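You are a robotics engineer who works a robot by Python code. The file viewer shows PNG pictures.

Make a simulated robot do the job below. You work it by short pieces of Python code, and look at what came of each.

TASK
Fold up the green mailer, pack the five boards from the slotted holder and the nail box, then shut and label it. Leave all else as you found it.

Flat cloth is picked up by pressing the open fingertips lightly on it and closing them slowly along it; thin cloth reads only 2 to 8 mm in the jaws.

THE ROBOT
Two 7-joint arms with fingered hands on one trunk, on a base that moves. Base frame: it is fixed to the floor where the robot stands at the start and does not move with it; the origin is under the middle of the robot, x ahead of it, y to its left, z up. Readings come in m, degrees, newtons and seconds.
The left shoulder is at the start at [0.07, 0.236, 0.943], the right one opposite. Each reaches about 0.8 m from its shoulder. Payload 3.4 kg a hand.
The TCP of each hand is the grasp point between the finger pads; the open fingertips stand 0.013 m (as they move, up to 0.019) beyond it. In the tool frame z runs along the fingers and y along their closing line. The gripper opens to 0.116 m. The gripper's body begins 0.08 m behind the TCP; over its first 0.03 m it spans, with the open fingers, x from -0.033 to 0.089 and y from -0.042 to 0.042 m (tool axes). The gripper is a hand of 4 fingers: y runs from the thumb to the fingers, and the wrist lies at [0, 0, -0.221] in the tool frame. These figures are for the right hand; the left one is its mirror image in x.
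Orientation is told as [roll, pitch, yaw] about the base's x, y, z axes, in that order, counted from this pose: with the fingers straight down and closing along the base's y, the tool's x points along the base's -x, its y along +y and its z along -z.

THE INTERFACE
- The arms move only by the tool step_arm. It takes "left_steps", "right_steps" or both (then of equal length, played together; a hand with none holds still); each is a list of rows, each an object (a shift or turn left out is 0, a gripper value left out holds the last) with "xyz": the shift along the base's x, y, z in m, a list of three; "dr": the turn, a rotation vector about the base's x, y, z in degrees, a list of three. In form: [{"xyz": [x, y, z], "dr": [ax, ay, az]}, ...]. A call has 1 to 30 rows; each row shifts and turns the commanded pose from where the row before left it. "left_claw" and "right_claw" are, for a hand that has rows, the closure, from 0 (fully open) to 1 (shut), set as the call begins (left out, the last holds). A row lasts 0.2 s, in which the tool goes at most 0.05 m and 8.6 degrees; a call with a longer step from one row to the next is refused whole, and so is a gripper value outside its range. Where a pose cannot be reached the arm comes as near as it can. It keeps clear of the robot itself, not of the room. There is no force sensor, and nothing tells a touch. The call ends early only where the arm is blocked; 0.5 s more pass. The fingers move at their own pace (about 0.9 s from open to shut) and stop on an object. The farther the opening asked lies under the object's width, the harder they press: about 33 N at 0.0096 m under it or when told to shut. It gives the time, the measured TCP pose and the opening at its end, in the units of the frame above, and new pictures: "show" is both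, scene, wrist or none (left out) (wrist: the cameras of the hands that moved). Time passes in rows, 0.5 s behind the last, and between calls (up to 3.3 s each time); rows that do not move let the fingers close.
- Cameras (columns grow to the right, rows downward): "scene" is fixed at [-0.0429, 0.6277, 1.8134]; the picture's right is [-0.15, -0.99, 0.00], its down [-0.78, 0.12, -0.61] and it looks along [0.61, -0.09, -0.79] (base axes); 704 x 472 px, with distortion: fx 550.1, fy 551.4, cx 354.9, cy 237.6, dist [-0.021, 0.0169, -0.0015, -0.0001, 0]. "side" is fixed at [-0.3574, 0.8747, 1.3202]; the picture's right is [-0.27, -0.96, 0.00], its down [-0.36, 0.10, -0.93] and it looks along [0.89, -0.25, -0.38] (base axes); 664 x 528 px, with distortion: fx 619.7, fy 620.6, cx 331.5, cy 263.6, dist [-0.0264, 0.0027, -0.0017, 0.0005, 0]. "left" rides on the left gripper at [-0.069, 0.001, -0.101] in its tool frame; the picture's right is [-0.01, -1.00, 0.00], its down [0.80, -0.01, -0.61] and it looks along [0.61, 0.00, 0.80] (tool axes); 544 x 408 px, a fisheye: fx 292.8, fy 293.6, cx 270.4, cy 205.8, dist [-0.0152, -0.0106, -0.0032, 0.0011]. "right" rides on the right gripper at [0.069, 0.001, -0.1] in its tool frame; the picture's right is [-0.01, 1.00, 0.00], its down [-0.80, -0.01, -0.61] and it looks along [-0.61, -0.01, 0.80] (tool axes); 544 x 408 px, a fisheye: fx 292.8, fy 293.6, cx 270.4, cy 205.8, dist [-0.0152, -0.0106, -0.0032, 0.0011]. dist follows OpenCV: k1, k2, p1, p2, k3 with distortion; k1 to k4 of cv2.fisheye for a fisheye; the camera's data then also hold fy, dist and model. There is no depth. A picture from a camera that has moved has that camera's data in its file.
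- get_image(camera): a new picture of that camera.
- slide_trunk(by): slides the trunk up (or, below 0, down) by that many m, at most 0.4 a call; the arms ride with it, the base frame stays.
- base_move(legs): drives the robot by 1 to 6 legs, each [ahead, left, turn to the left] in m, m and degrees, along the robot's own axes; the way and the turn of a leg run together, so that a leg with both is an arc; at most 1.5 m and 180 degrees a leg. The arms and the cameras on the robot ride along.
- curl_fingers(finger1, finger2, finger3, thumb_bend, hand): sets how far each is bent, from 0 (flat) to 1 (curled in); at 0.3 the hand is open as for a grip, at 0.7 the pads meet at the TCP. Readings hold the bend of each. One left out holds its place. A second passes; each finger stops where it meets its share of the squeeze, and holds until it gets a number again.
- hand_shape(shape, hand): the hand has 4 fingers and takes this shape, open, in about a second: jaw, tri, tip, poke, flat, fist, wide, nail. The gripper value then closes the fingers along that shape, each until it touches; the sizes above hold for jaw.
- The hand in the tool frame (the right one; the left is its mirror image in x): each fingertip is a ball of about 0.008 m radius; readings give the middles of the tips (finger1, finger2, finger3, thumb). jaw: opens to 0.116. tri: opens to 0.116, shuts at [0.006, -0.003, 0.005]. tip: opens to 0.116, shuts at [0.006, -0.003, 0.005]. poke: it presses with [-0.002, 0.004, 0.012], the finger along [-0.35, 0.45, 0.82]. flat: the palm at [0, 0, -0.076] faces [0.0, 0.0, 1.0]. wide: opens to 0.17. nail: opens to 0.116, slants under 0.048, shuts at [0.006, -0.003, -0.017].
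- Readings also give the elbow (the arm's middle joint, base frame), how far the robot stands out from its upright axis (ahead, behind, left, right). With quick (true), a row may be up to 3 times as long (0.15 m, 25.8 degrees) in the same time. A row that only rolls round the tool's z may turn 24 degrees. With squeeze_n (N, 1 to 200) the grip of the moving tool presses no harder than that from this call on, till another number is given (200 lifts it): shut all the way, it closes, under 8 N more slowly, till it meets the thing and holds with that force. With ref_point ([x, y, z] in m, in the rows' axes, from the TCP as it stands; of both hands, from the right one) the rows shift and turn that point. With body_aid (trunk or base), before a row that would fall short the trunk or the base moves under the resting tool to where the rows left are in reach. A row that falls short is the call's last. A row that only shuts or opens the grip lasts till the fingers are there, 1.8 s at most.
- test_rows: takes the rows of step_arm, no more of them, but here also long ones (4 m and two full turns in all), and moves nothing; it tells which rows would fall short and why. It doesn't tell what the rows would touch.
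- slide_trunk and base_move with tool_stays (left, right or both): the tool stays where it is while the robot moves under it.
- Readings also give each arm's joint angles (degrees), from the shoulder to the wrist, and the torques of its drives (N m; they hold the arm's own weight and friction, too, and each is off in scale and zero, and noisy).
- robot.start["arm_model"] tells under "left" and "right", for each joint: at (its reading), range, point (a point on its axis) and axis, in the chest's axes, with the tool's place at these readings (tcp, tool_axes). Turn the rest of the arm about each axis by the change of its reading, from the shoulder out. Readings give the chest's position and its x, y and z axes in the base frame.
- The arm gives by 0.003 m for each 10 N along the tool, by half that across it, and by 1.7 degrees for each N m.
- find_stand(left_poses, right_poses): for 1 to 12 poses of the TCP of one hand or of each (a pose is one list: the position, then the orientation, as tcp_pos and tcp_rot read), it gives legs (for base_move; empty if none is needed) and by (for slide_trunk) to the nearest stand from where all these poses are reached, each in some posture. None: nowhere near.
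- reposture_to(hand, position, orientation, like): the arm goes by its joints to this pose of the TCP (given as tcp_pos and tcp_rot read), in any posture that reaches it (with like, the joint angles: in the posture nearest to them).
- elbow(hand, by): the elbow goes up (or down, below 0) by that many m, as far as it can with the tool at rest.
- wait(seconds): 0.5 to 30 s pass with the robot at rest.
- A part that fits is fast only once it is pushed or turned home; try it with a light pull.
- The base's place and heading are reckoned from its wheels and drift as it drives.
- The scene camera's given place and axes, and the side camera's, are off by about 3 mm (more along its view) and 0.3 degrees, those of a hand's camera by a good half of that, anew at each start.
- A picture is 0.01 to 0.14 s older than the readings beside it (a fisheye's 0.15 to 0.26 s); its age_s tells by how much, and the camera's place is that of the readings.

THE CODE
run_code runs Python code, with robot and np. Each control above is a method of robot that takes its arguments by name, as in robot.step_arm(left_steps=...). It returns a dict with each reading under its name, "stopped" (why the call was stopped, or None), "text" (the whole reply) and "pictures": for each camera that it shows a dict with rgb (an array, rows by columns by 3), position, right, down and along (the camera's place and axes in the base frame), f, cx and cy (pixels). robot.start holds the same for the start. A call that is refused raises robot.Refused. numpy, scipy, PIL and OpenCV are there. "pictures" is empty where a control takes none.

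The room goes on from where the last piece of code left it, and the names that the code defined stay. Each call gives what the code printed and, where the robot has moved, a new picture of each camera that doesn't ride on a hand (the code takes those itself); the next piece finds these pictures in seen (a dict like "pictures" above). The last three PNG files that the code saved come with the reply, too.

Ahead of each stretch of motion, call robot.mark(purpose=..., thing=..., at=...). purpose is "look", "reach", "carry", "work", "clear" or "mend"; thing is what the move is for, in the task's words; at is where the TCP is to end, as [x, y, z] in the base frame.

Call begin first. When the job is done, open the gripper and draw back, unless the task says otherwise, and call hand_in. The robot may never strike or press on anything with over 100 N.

Request:
begin()

```text
The code runs in /workdir/runs/start0.
time: 0.0
left_tcp_pos: [0.0761, 0.4977, 0.9815]
left_tcp_rot: [-0.2, 0.0, 0.0]
left_opening: 0.1161
left_shape: jaw
left_bend: [0.3, 0.3, 0.3, 0.3]
left_fingertips: [[-0.0189, 0.0667, 0.0054], [0.0189, 0.0664, 0.0052], [0.0184, -0.066, 0.0044], [-0.0193, -0.0662, 0.0047]]
left_joint angles: [126.7, 5.3, 49.9, 113.0, 41.6, 101.9, 132.8]
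left_joint torques: [5.26, -3.55, -3.84, -3.86, 0.0, 0.09, 0.02]
left_elbow: [0.2723, 0.2828, 1.1208]
right_tcp_pos: [0.4405, 0.0391, 0.9269]
right_tcp_rot: [-0.2, 0.1, 0.0]
right_opening: 0.1158
right_shape: jaw
right_bend: [0.3, 0.3, 0.3, 0.3]
right_fingertips: [[0.0197, 0.0663, 0.0054], [-0.0188, 0.066, 0.0044], [-0.0196, -0.066, 0.0046], [0.0187, -0.0657, 0.0053]]
right_joint angles: [103.3, 1.2, -67.9, 70.8, 95.9, -115.2, -16.6]
right_joint torques: [15.52, 1.24, 6.56, 0.39, 0.13, 0.09, 0.0]
right_elbow: [0.3343, -0.2144, 1.0162]
trunk travel left (down, up): [-0.45, 0.49]
robot x, y, heading: [0.0016, 0.0003, -0.0]
stands out: [0.486, 0.263, 0.573, 0.297]
chest position: [0.0016, 0.0016, 0.9425]
chest axes: [[1.0, 0.0, -0.0023], [0.0, 1.0, -0.0013], [0.0023, 0.0013, 1.0]]
at 0 s; pictures: scene, side
```

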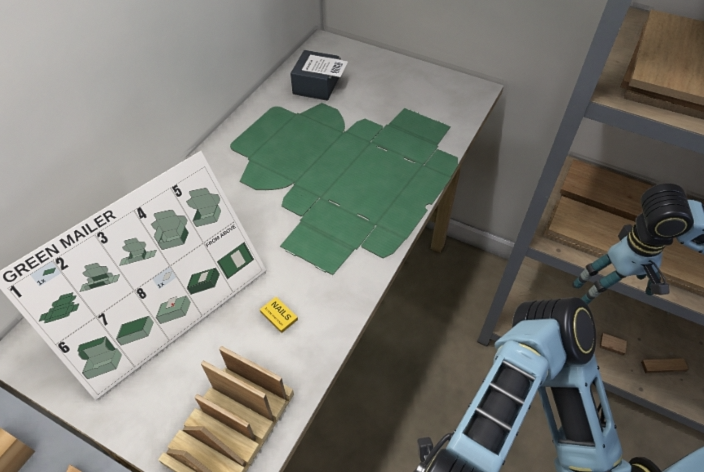

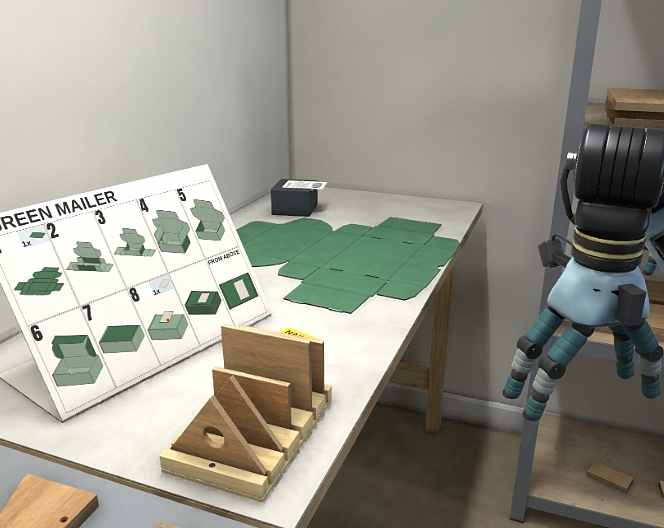

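```python
import numpy as np, cv2
from PIL import Image
print(robot.start.keys())
for k,v in robot.start.items():
    if k not in('pictures','text'): print(k, v)
P=robot.start['pictures']
for k in P:
    print(k,{a:(b if a!='rgb' else b.shape) for a,b in P[k].items()})
def save(rgb,name,box=None,s=3):
    im=Image.fromarray(np.asarray(rgb).astype(np.uint8))
    if box: im=im.crop(box)
    im=im.resize((int(im.width*s),int(im.height*s)),Image.LANCZOS); im.save(name)
save(P['scene']['rgb'],'a.png',(0,140,280,410),5)
save(P['side']['rgb'],'b.png',(0,155,280,425),5)
save(P['scene']['rgb'],'c.png',(210,30,490,290),5)
```

```text
dict_keys(['stopped', 'text', 'time', 'left_tcp_pos', 'left_tcp_rot', 'left_opening', 'left_shape', 'left_bend', 'left_fingertips', 'left_joint angles', 'left_joint torques', 'left_elbow', 'right_tcp_pos', 'right_tcp_rot', 'right_opening', 'right_shape', 'right_bend', 'right_fingertips', 'right_joint angles', 'right_joint torques', 'right_elbow', 'trunk travel left (down, up)', 'robot x, y, heading', 'stands out', 'chest position', 'chest axes', 'pictures', 'arm_model'])
stopped None
time 0.0
left_tcp_pos [0.0761, 0.4977, 0.9815]
left_tcp_rot [-0.2, 0.0, 0.0]
left_opening 0.1161
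left_shape jaw
left_bend [0.3, 0.3, 0.3, 0.3]
left_fingertips [[-0.0189, 0.0667, 0.0054], [0.0189, 0.0664, 0.0052], [0.0184, -0.066, 0.0044], [-0.0193, -0.0662, 0.0047]]
left_joint angles [126.7, 5.3, 49.9, 113.0, 41.6, 101.9, 132.8]
left_joint torques [5.26, -3.55, -3.84, -3.86, 0.0, 0.09, 0.02]
left_elbow [0.2723, 0.2828, 1.1208]
right_tcp_pos [0.4405, 0.0391, 0.9269]
right_tcp_rot [-0.2, 0.1, 0.0]
right_opening 0.1158
right_shape jaw
right_bend [0.3, 0.3, 0.3, 0.3]
right_fingertips [[0.0197, 0.0663, 0.0054], [-0.0188, 0.066, 0.0044], [-0.0196, -0.066, 0.0046], [0.0187, -0.0657, 0.0053]]
right_joint angles [103.3, 1.2, -67.9, 70.8, 95.9, -115.2, -16.6]
right_joint torques [15.52, 1.24, 6.56, 0.39, 0.13, 0.09, 0.0]
right_elbow [0.3343, -0.2144, 1.0162]
trunk travel left (down, up) [-0.45, 0.49]
robot x, y, heading [0.0016, 0.0003, -0.0]
stands out [0.486, 0.263, 0.573, 0.297]
chest position [0.0016, 0.0016, 0.9425]
chest axes [[1.0, 0.0, -0.0023], [0.0, 1.0, -0.0013], [0.0023, 0.0013, 1.0]]
arm_model {'left': {'at': [126.65, 5.33, 49.88, 112.97, 41.61, 101.88, 132.79], 'range': [[-66.0, 170.0], [-23.0, 147.0], [-147.0, 147.0], [2.0, 144.0], [-164.0, 164.0], [-115.0, 115.0], [-172.0, 172.0]], 'point': [[0.0679, 0.168, 0.0005], [0.0679, 0.2349, 0.0005], [0.1333, 0.2424, 0.0495], [0.2733, 0.2819, 0.1772], [0.2196, 0.3573, 0.2181], [0.0712, 0.4945, 0.2603], [0.0714, 0.4946, 0.2053]], 'axis': [[0.0, -1.0, -0.0013], [-0.5988, -0.001, 0.8009], [-0.7975, -0.0921, -0.5963], [-0.4099, -0.6425, 0.6474], [0.7189, -0.6645, -0.2043], [-0.6793, -0.7338, -0.0036], [-0.0036, -0.0015, 1.0]], 'slides': [False, False, False, False, False, False, False], 'tcp': [0.072, 0.4948, 0.0389], 'tool_axes': [[-1.0, 0.0, -0.0036], [0.0, 1.0, 0.0015], [0.0036, 0.0015, -1.0]]}, 'right': {'at': [103.27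, 1.22, -67.86, 70.76, 95.86, -115.21, -16.58], 'range': [[-66.0, 170.0], [-23.0, 147.0], [-147.0, 147.0], [2.0, 144.0], [-164.0, 164.0], [-115.0, 115.0], [-172.0, 172.0]], 'point': [[0.0679, -0.1704, 0.0], [0.0679, -0.2373, -0.0001], [0.1477, -0.2391, 0.0189], [0.3319, -0.2167, 0.074], [0.3838, -0.1418, 0.1183], [0.4366, 0.0371, 0.2066], [0.4369, 0.0371, 0.1516]], 'axis': [[0.0, -1.0, -0.0013], [0.2318, 0.0013, -0.9728], [0.9726, -0.0215, 0.2317], [-0.2225, -0.378, 0.8987], [0.2561, 0.8667, 0.428], [0.9585, -0.2851, 0.0038], [0.0042, 0.0011, -1.0]], 'slides': [False, False, False, False, False, False, False], 'tcp': [0.4376, 0.0373, -0.0148], 'tool_axes': [[-1.0, -0.0003, -0.0042], [-0.0003, 1.0, 0.0011], [0.0042, 0.0011, -1.0]]}}
scene {'position': array([-0.0429,  0.6277,  1.8134]), 'right': array([-0.1504, -0.9886,  0.    ]), 'down': array([-0.7804,  0.1187, -0.6139]), 'along': array([ 0.607 , -0.0923, -0.7893]), 'f': 550.1, 'cx': 354.9, 'cy': 237.6, 'fy': 551.4, 'dist': array([-0.021 ,  0.0169, -0.0015, -0.0001,  0.    ]), 'model': 'radial', 'age_s': 0.04, 'rgb': (472, 704, 3)}
right {'position': array([0.3741, 0.0401, 1.0269]), 'right': array([ 0.0088,  1.    , -0.0028]), 'down': array([ 0.7945, -0.0053,  0.6072]), 'along': array([ 0.6071, -0.0076, -0.7945]), 'f': 292.8, 'cx': 270.4, 'cy': 205.8, 'fy': 293.6, 'dist': array([-0.0152, -0.0106, -0.0032,  0.0011]), 'model': 'fisheye', 'age_s': 0.197, 'rgb': (408, 544, 3)}
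left {'position': array([0.144 , 0.4978, 1.0807]), 'right': array([ 8.9e-03, -1.0e+00,  5.0e-04]), 'down': array([-0.7947, -0.0068,  0.607 ]), 'along': array([-0.607 , -0.0058, -0.7947]), 'f': 292.8, 'cx': 270.4, 'cy': 205.8, 'fy': 293.6, 'dist': array([-0.0152, -0.0106, -0.0032,  0.0011]), 'model': 'fisheye', 'age_s': 0.243, 'rgb': (408, 544, 3)}
side {'position': array([-0.3574,  0.8747,  1.3202]), 'right': array([-0.2675, -0.9635,  0.    ]), 'down': array([-0.3618,  0.1004, -0.9268]), 'along': array([ 0.8931, -0.248 , -0.3754]), 'f': 619.7, 'cx': 331.5, 'cy': 263.6, 'fy': 620.6, 'dist': array([-0.0264,  0.0027, -0.0017,  0.0005,  0.    ]), 'model': 'radial', 'age_s': 0.037, 'rgb': (528, 664, 3)}
at 0 s; pictures: a.png, b.png, c.png
```

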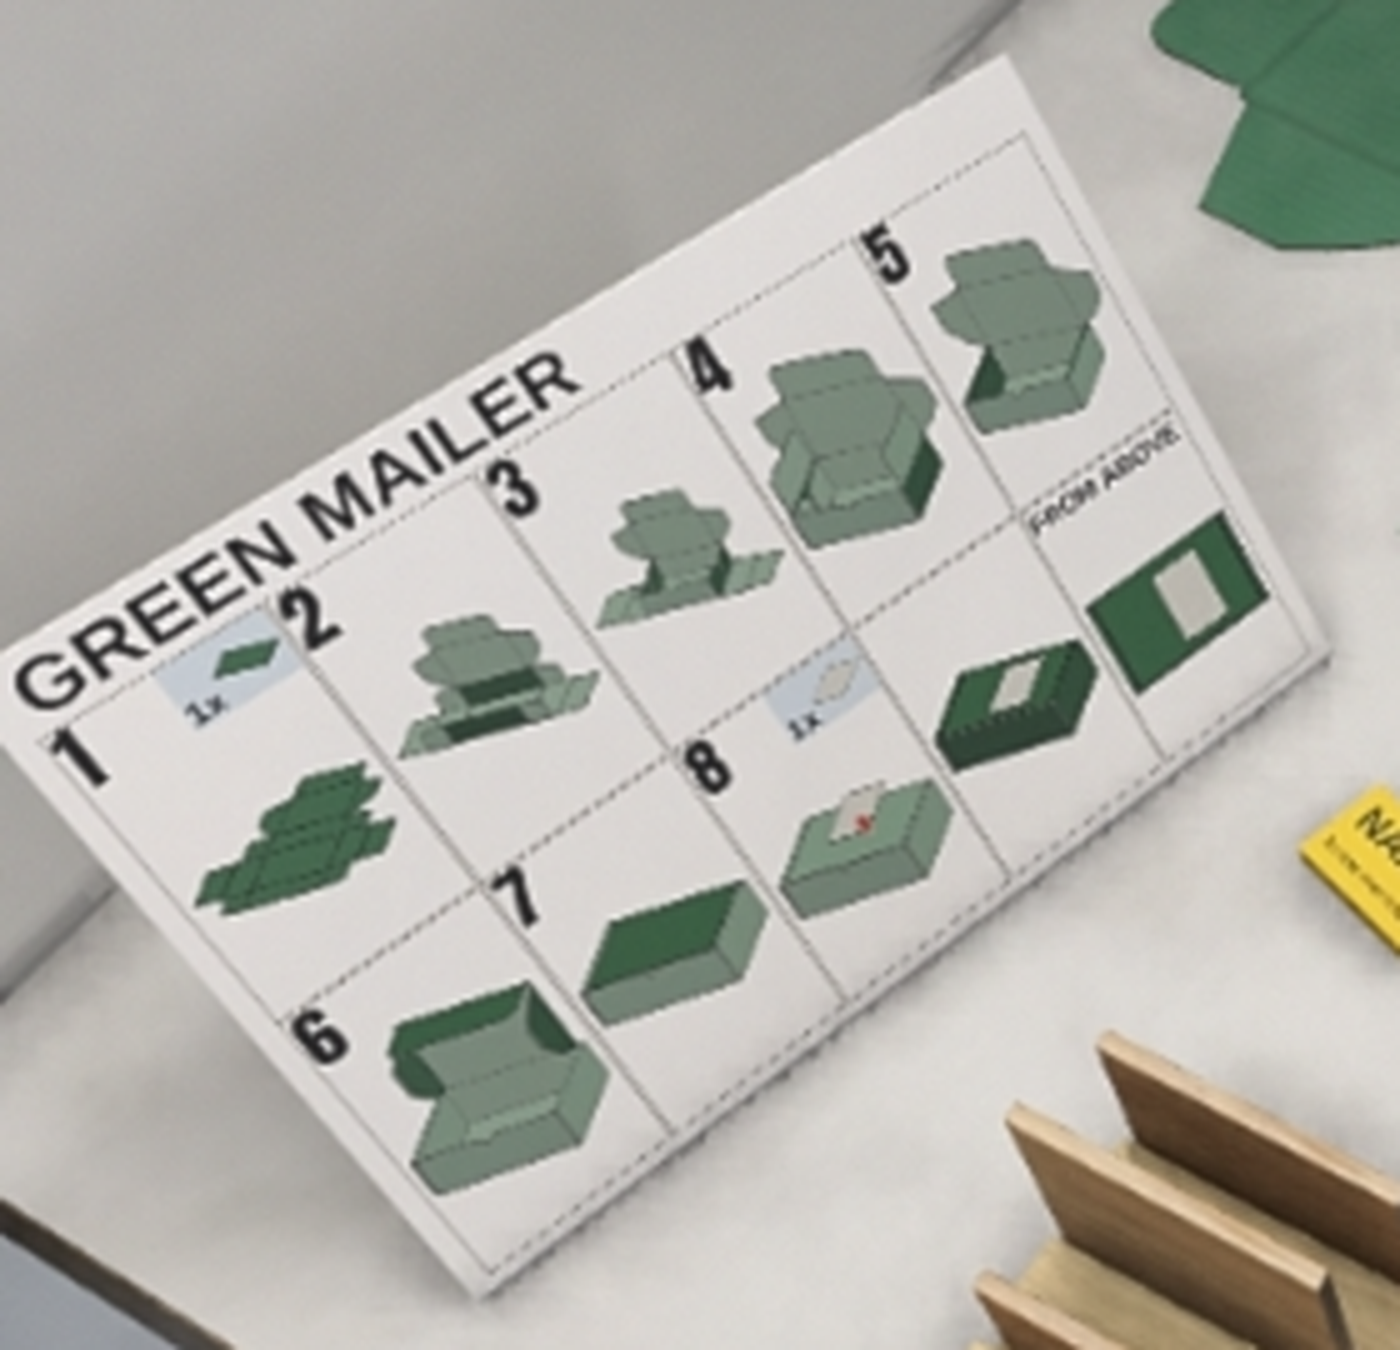

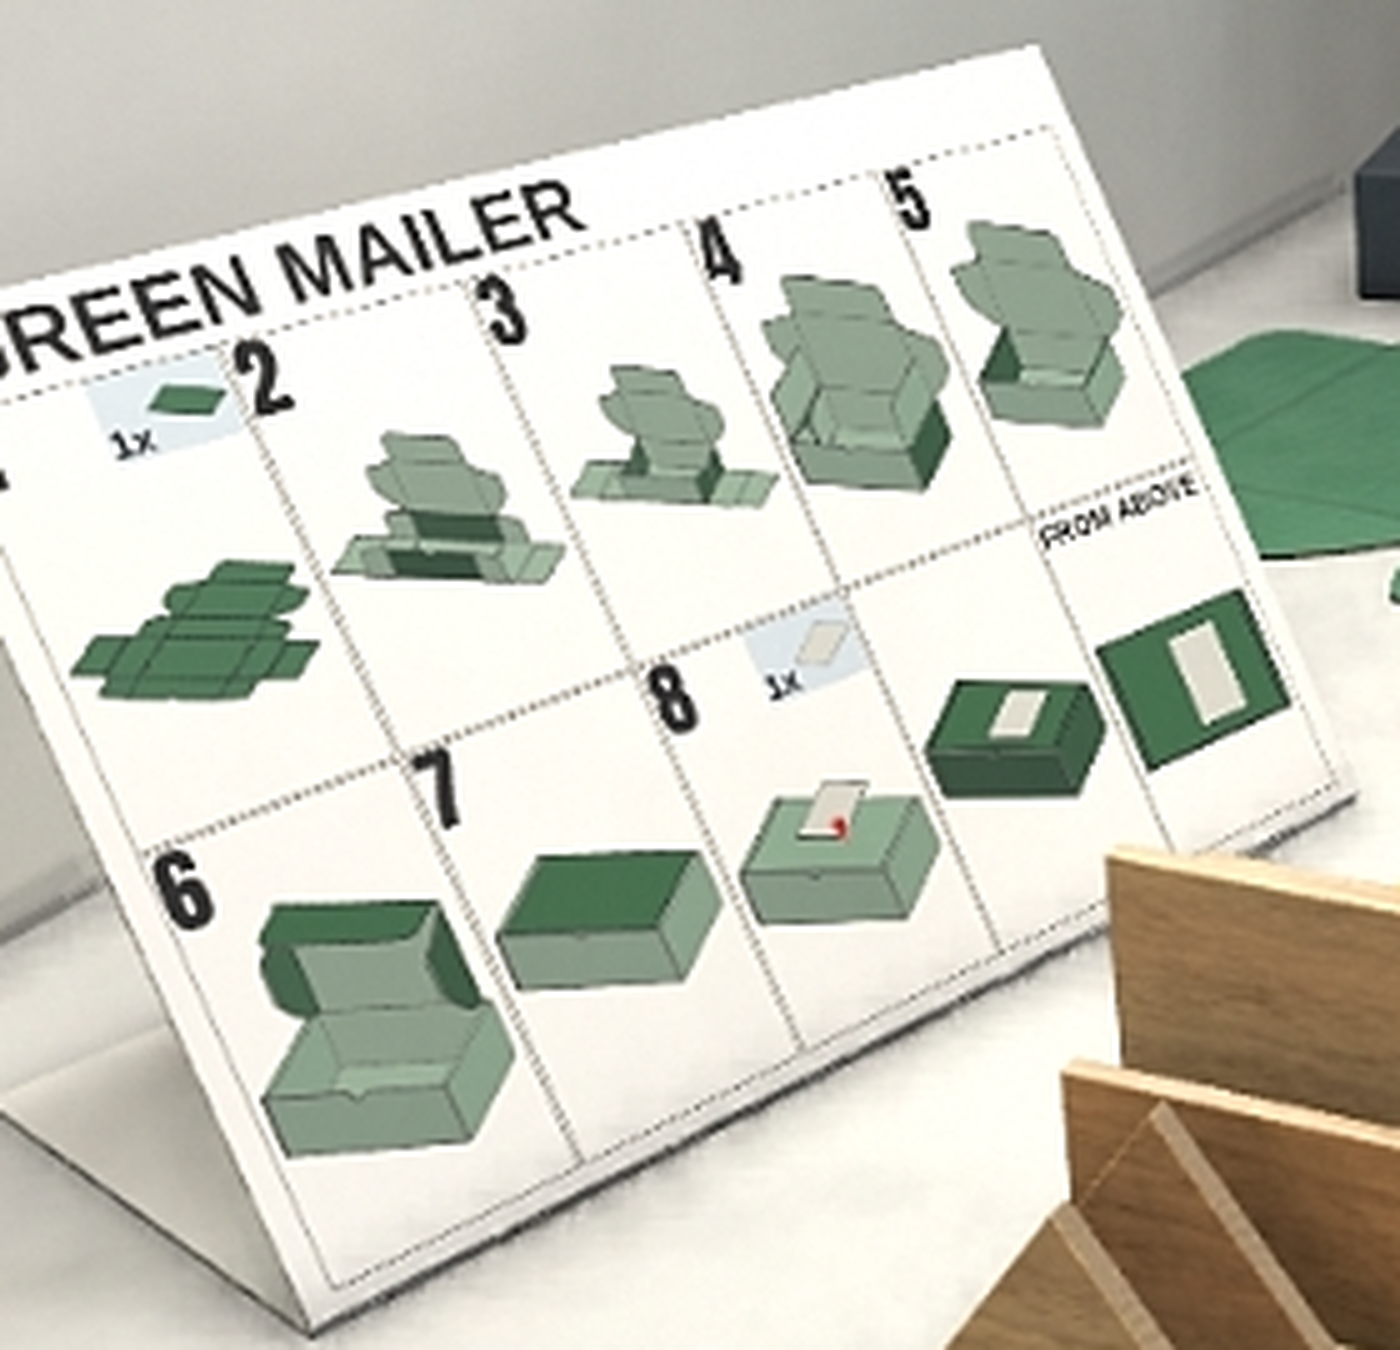

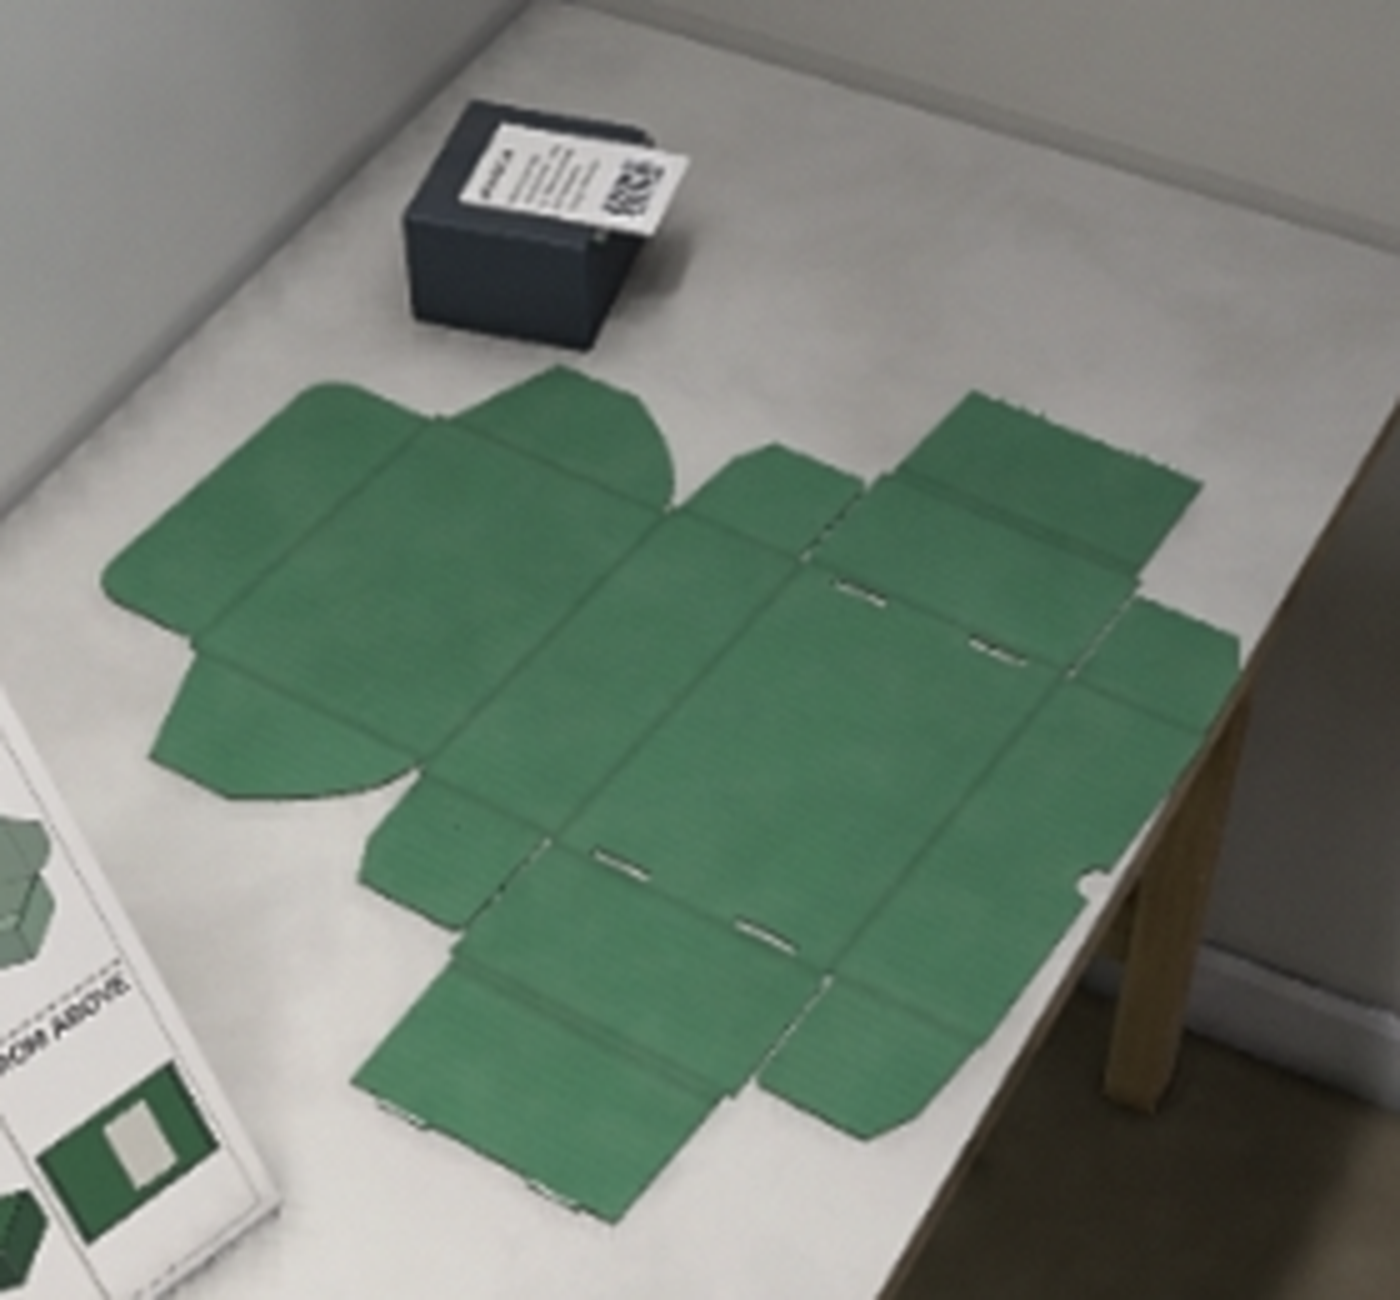

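```python
def ray(c,uv):
    uv=np.array(uv,float).reshape(-1,1,2)
    K=np.array([[c['f'],0,c['cx']],[0,c['fy'],c['cy']],[0,0,1]])
    if c['model']=='fisheye': n=cv2.fisheye.undistortPoints(uv,K,np.array(c['dist']).reshape(4,1))
    else: n=cv2.undistortPoints(uv,K,np.array(c['dist']))
    n=n.reshape(-1,2)
    d=n[:,:1]*np.array(c['right'])+n[:,1:]*np.array(c['down'])+np.array(c['along'])
    d/=np.linalg.norm(d,axis=1,keepdims=True)
    return d if len(d)>1 else d[0]
def proj(c,p):
    p=np.array(p,float).reshape(-1,3)-np.array(c['position'])
    q=np.stack([p@np.array(c['right']),p@np.array(c['down']),p@np.array(c['along'])],1)
    K=np.array([[c['f'],0,c['cx']],[0,c['fy'],c['cy']],[0,0,1]])
    if c['model']=='fisheye':
        r=np.hypot(q[:,0],q[:,1]); th=np.arctan2(r,q[:,2]); k=c['dist']
        td=th*(1+k[0]*th**2+k[1]*th**4+k[2]*th**6+k[3]*th**8)
        uv=np.stack([c['f']*td*q[:,0]/np.maximum(r,1e-9)+c['cx'],c['fy']*td*q[:,1]/np.maximum(r,1e-9)+c['cy']],1)
    else:
        uv=cv2.projectPoints(q,np.zeros(3),np.zeros(3),K,np.array(c['dist']))[0].reshape(-1,2)
    return uv if len(uv)>1 else uv[0]
def onz(c,uv,z):
    d=ray(c,uv); o=np.array(c['position'])
    return o+d*((z-o[2])/d[...,2])[...,None]
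def tri(*obs):
    A=np.zeros((3,3));b=np.zeros(3)
    for c,uv in obs:
        d=ray(c,uv);M=np.eye(3)-np.outer(d,d);A+=M;b+=M@np.array(c['position'])
    p=np.linalg.solve(A,b)
    return p,[np.round(proj(c,p)-np.array(uv),1) for c,uv in obs]
np.set_printoptions(precision=4,suppress=True,linewidth=150)
S0=P['scene'];D0=P['side']
def grid(rgb,name,box,s,step=10):
    im=np.array(Image.fromarray(np.asarray(rgb).astype(np.uint8)).crop(box).resize((int((box[2]-box[0])*s),int((box[3]-box[1])*s)),Image.BICUBIC))
    for x in range((box[0]//step+1)*step,box[2],step):
        X=int((x-box[0]+.5)*s); cv2.line(im,(X,0),(X,8),(255,0,0),1)
        if x%(2*step)==0: cv2.putText(im,str(x),(X-12,22),0,.45,(255,0,0),1)
    for y in range((box[1]//step+1)*step,box[3],step):
        Y=int((y-box[1]+.5)*s); cv2.line(im,(0,Y),(8,Y),(255,0,0),1)
        if y%(2*step)==0: cv2.putText(im,str(y),(10,Y+4),0,.45,(255,0,0),1)
    Image.fromarray(im).save(name)
save(D0['rgb'],'a.png',(220,160,500,330),5)
save(D0['rgb'],'b.png',(140,300,360,528),6)
save(S0['rgb'],'c.png',(140,280,340,472),6)
```

```text
at 0 s; pictures: a.png, b.png, c.png
```

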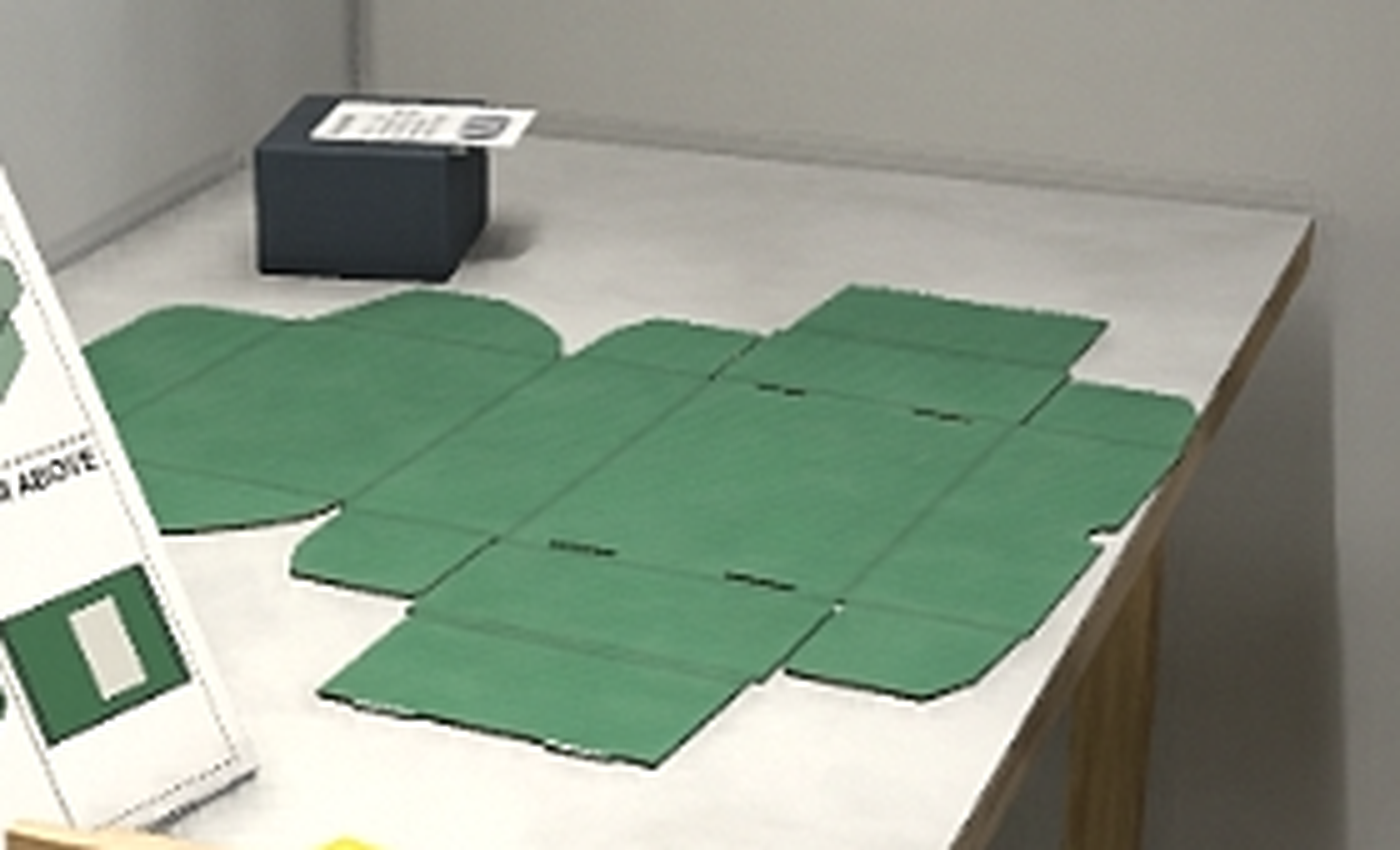

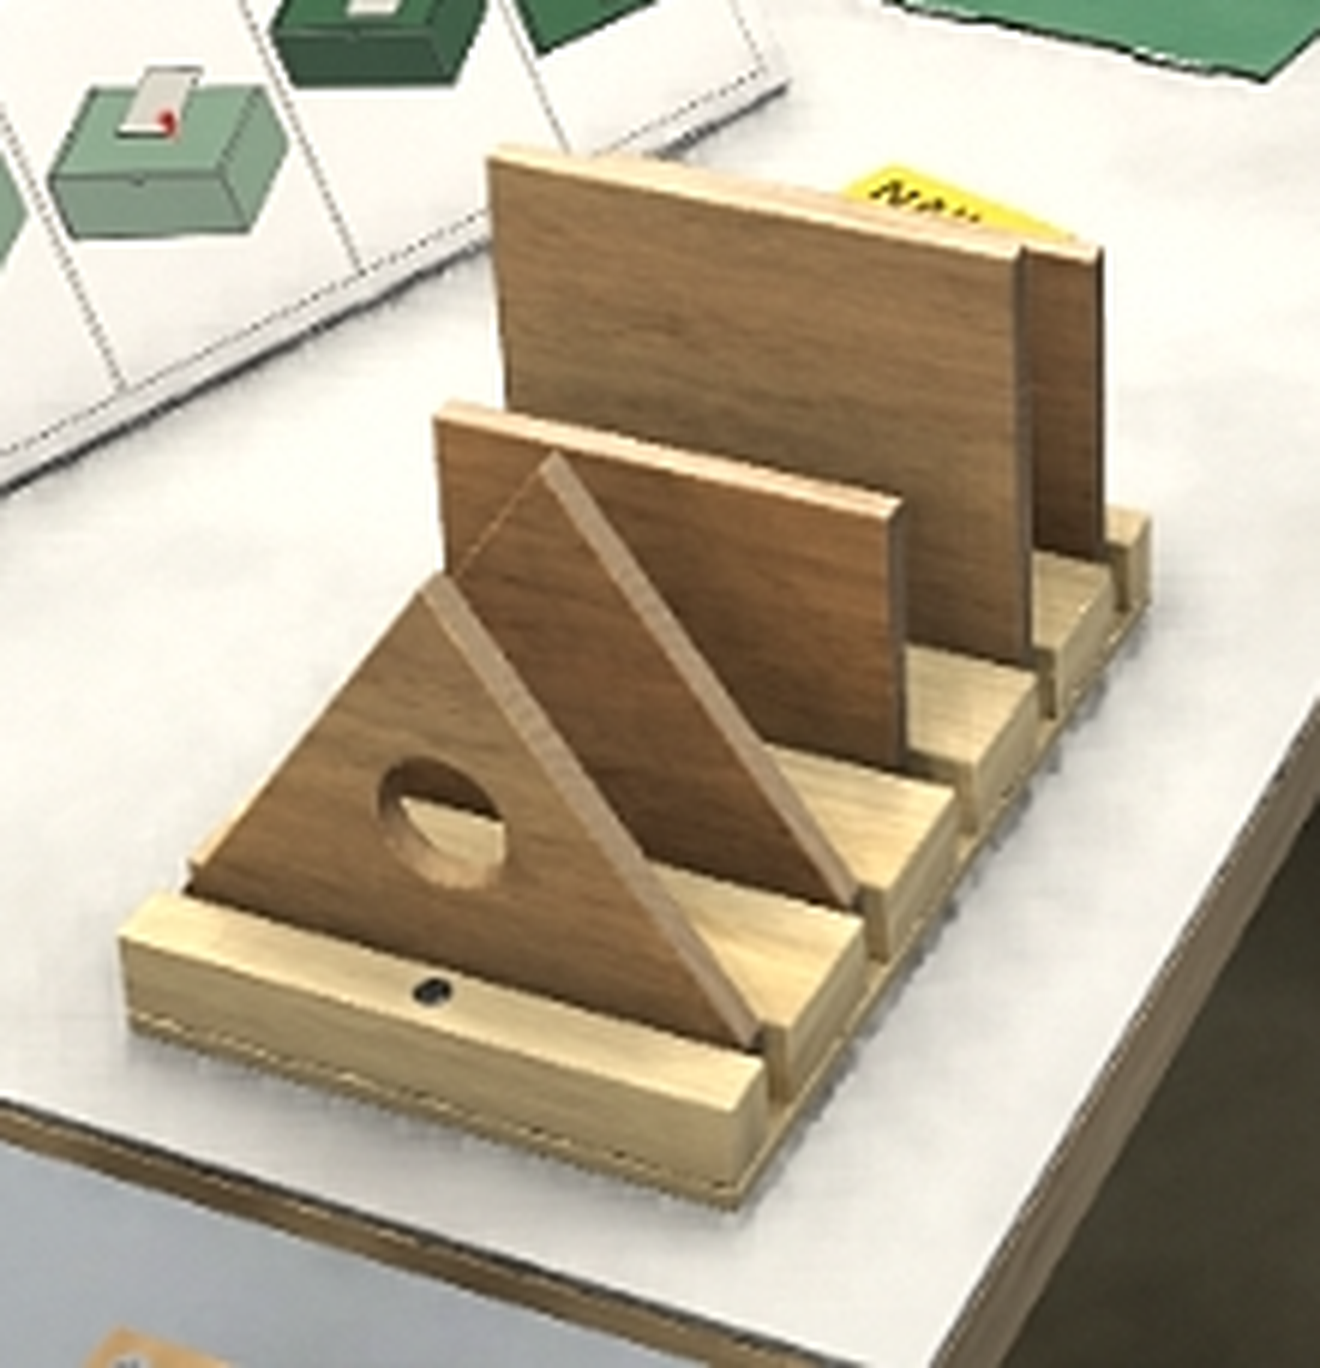

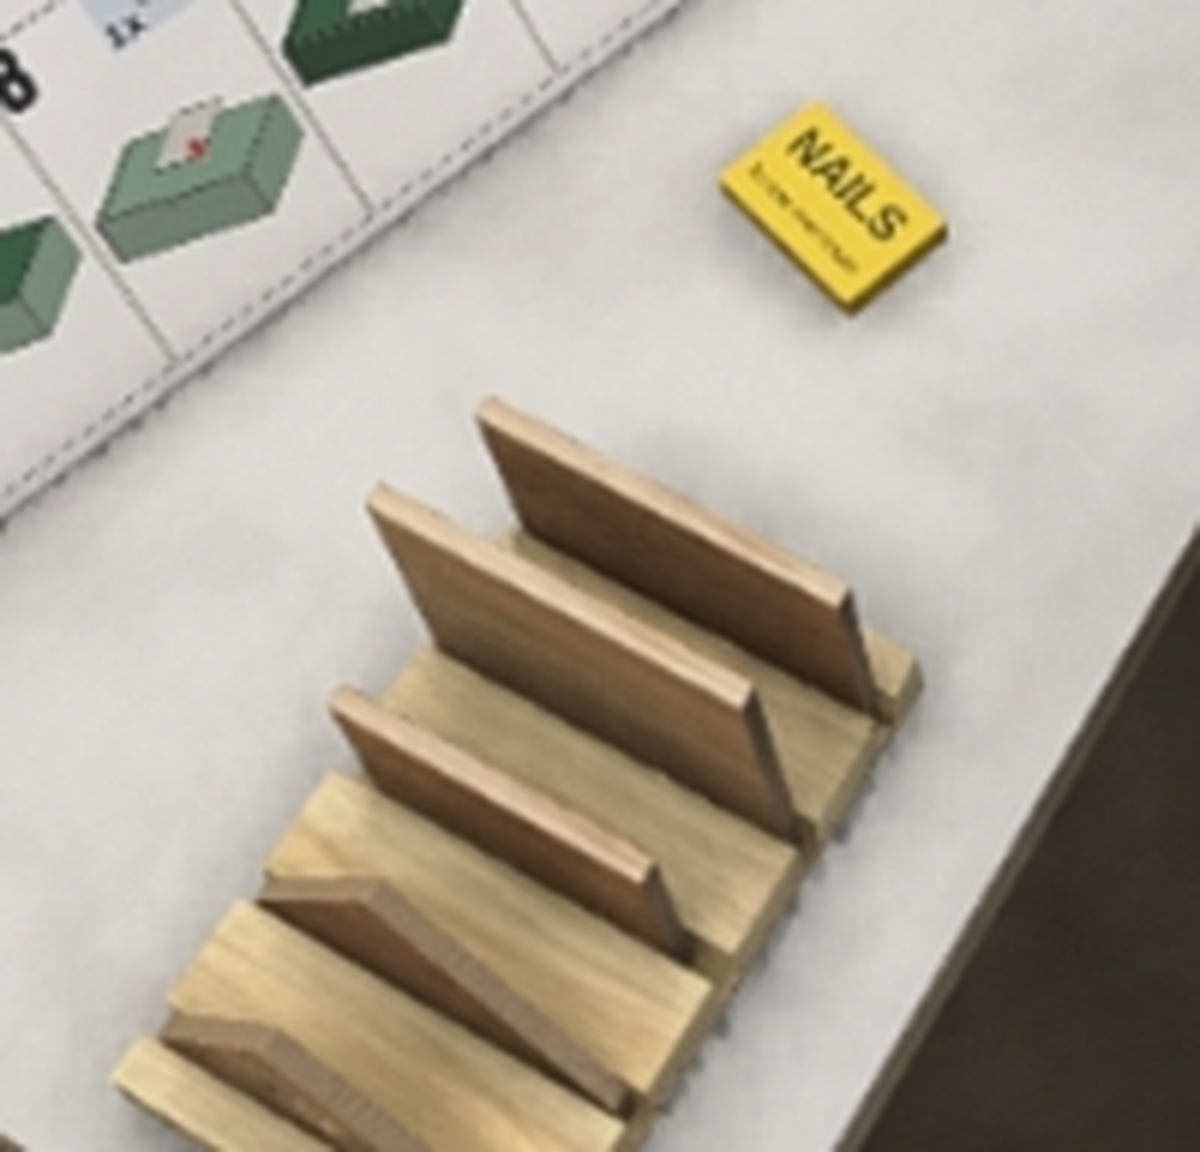

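```python
def px(box,s): return lambda x,y:(box[0]+x/s-.5,box[1]+y/s-.5)
s1=px((210,30),5); d1=px((220,160),5); d2=px((140,300),6); s2=px((140,280),6)
pts={
'innerN_back':(s1(352,1082),d1(317,692)),
'innerN_front':(s1(613,1222),d1(655,766)),
'innerF_back':(s1(974,391),d1(851,286)),
'innerF_front':(s1(1204,484),d1(1109,322)),
'base_NB':(s1(552,838),d1(500,539)),
'base_NF':(s1(830,975),d1(840,602)),
'base_FB':(s1(803,559),d1(712,379)),
'base_FF':(s1(1070,677),d1(1022,426)),
'lidN':(s1(422,767),d1(343,503)),
'lidF':(s1(672,510),d1(563,356)),
'earNF':(s1(866,1139),d1(922,699)),
'label1':(s1(500,124),d1(343,101)),
'label2':(s1(690,156),d1(539,110)),
'label3':(s1(654,235),d1(513,147)),
'label4':(s1(460,200),d1(309,138)),
'disp_bl':(s1(414,318),d1(259,272)),
'disp_br':(s1(592,350),d1(447,281)),
'disp_tl':(s1(404,215),d1(255,148)),
'disp_tr':(s1(587,243),d1(447,154)),
'tablecorner':((503.5,84.5),d1(1312,216)),
'b1_r':(s2(843,603),d2(1097,258)),
'b2_l':(s2(368,503),d2(488,157)),
'b2_r':(s2(745,705),d2(1016,262)),
'b3_l':(s2(331,707),d2(435,416)),
'b3_r':(s2(645,880),d2(892,515)),
'b4_top':(s2(368,898),d2(546,462)),
'b5_top':(s2(262,1040),d2(424,592)),
'hold_corner':(s2(112,1080),d2(119,937)),
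'nail_far':(s2(818,100),d2(893,162)),
'sheet_corner':((266.5,271.5),(271.2,314.5)),
}
W={}
for k,(a,b) in pts.items():
    p,r=tri((S0,a),(D0,b)); W[k]=p; print(k,p,r)
```

```text
innerN_back [0.7328 0.6777 0.8028] [array([2.8, 0.8]), array([-3.2, -1. ])]
innerN_front [0.6385 0.5684 0.8013] [array([3., 1.]), array([-3.7, -1.1])]
innerF_back [1.1713 0.2927 0.8018] [array([2.8, 1. ]), array([-3. , -0.8])]
innerF_front [1.0738 0.1835 0.8023] [array([2.8, 1. ]), array([-3.1, -0.8])]
base_NB [0.8683 0.5692 0.8022] [array([2.9, 0.9]), array([-3.2, -1. ])]
base_NF [0.7619 0.4492 0.8024] [array([2.8, 1. ]), array([-3.3, -0.9])]
base_FB [1.0496 0.4124 0.8004] [array([2.8, 1. ]), array([-3.1, -0.9])]
base_FF [0.9386 0.2912 0.8023] [array([2.8, 1. ]), array([-3.2, -0.8])]
lidN [0.9236 0.6284 0.8045] [array([2.9, 0.9]), array([-3.3, -1.1])]
lidF [1.0961 0.4774 0.8033] [array([2.7, 0.9]), array([-2.9, -0.9])]
earNF [0.6665 0.4498 0.8009] [array([2.7, 1. ]), array([-3.3, -0.9])]
label1 [1.3537 0.5388 0.8787] [array([3.3, 1.2]), array([-3.3, -1.2])]
label2 [1.3087 0.4342 0.8771] [array([3.2, 1.2]), array([-3.3, -1.1])]
label3 [1.243  0.4654 0.8744] [array([2.8, 1. ]), array([-2.9, -1. ])]
label4 [1.2913 0.5695 0.8747] [array([2.8, 1. ]), array([-2.9, -1. ])]
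disp_bl [1.2842 0.6021 0.8024] [array([2.9, 1. ]), array([-3.1, -1.1])]
disp_br [1.2413 0.5037 0.8014] [array([2.6, 0.9]), array([-2.8, -0.9])]
disp_tl [1.2834 0.6016 0.8736] [array([3., 1.]), array([-3. , -1.1])]
disp_tr [1.2425 0.503  0.8735] [array([2.9, 1. ]), array([-3., -1.])]
tablecorner [ 1.2376 -0.0241  0.7974] [array([2.7, 0.9]), array([-2.9, -0.6])]
b1_r [0.3619 0.6932 0.9056] [array([2.8, 0.9]), array([-3.7, -1.1])]
b2_l [0.4024 0.8246 0.9293] [array([3. , 0.7]), array([-3.8, -1.2])]
b2_r [0.3259 0.7204 0.9281] [array([3. , 0.9]), array([-3.9, -1.2])]
b3_l [0.3594 0.8433 0.89  ] [array([2.9, 0.6]), array([-3.8, -1.2])]
b3_r [0.2951 0.755  0.8899] [array([2.9, 0.8]), array([-3.9, -1.2])]
b4_top [0.2916 0.8257 0.9168] [array([3.1, 0.7]), array([-4.1, -1.2])]
b5_top [0.2591 0.8536 0.9124] [array([3.4, 0.7]), array([-4.6, -1.4])]
hold_corner [0.2838 0.9189 0.8248] [array([3. , 0.5]), array([-4.2, -1.2])]
nail_far [0.5927 0.6953 0.8132] [array([2.7, 0.8]), array([-3.3, -1. ])]
sheet_corner [0.6664 0.7125 0.8032] [array([2.6, 0.7]), array([-3.1, -1. ])]
at 0 s; pictures: none, as the robot has not moved
```

```python
e1=onz(S0,(503.5,84.5),0.799); e2=onz(S0,s2(836,1150),0.799)
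ut=(e1-e2); ut/=np.linalg.norm(ut); vt=np.array([-ut[1],ut[0],0]); print(e1,e2,np.degrees(np.arctan2(ut[1],ut[0])), e1@vt, e1@ut)
def topview(c,o,u,v,ur,vr,z,res,name,step=0.02,gridl=False):
    us=np.arange(ur[0],ur[1],res); vs=np.arange(vr[1],vr[0],-res)
    U,V=np.meshgrid(us,vs); p=np.array([o[0],o[1],z])+U[...,None]*u+V[...,None]*v
    uv=proj(c,p.reshape(-1,3)).reshape(U.shape+(2,)).astype(np.float32)
    im=cv2.remap(np.asarray(c['rgb']).astype(np.uint8),uv[...,0],uv[...,1],cv2.INTER_CUBIC)
    for a in np.arange(np.ceil(ur[0]/step)*step,ur[1],step):
        X=int((a-ur[0])/res); cv2.line(im,(X,0),(X,im.shape[0] if gridl else 8),(255,0,0),1); cv2.putText(im,'%d'%round(a*1000),(X-12,22),0,.35,(255,0,0),1)
    for a in np.arange(np.ceil(vr[0]/step)*step,vr[1],step):
        Y=int((vr[1]-a)/res); cv2.line(im,(0,Y),(im.shape[1] if gridl else 8,Y),(255,0,0),1); cv2.putText(im,'%d'%round(a*1000),(10,Y+4),0,.35,(255,0,0),1)
    if name: Image.fromarray(im).save(name)
    return im
cb=[onz(S0,pts[k][0],0.802) for k in('base_NB','base_NF','base_FB','base_FF')]
ob=np.mean(cb,0); ub=(cb[2]+cb[3]-cb[0]-cb[1]); ub/=np.linalg.norm(ub); vb=np.array([-ub[1],ub[0],0])
print(ob,np.degrees(np.arctan2(ub[1],ub[0])),ob@ut,ob@vt)
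topview(S0,ob,ub,vb,(-.35,.35),(-.22,.45),0.802,0.0005,'a.png')
topview(S0,(0,0),ut,vt,(-.6,1.2),(0.2,1.6),0.80,0.0013,'b.png',0.1)
for n,uv in {'shelfpost':(484,343),'leg':(438,251)}.items():
    p=onz(S0,uv,0); print(n,p,p@ut,p@vt)
p=onz(D0,(518,521),0);print(p,p@ut,p@vt)
save(D0['rgb'],'c.png',(484,220,664,440),6)
```

```text
[ 1.2414 -0.0165  0.799 ] [0.2424 0.72   0.799 ] -36.40010318525922 0.7233397341341449 1.0089895525762256
[0.9091 0.437  0.802 ] -41.283261862108986 0.47234206248294885 0.8912234463815872
shelfpost [ 0.8008  0.0237 -0.    ] 0.63047392023454 0.49423832716407035
leg [ 1.2316  0.0892 -0.    ] 0.9384234644504804 0.8026506990805985
[0.7851 0.0131 0.    ] 0.6241021936343767 0.47643584212818346
at 0 s; pictures: a.png, b.png, c.png
```

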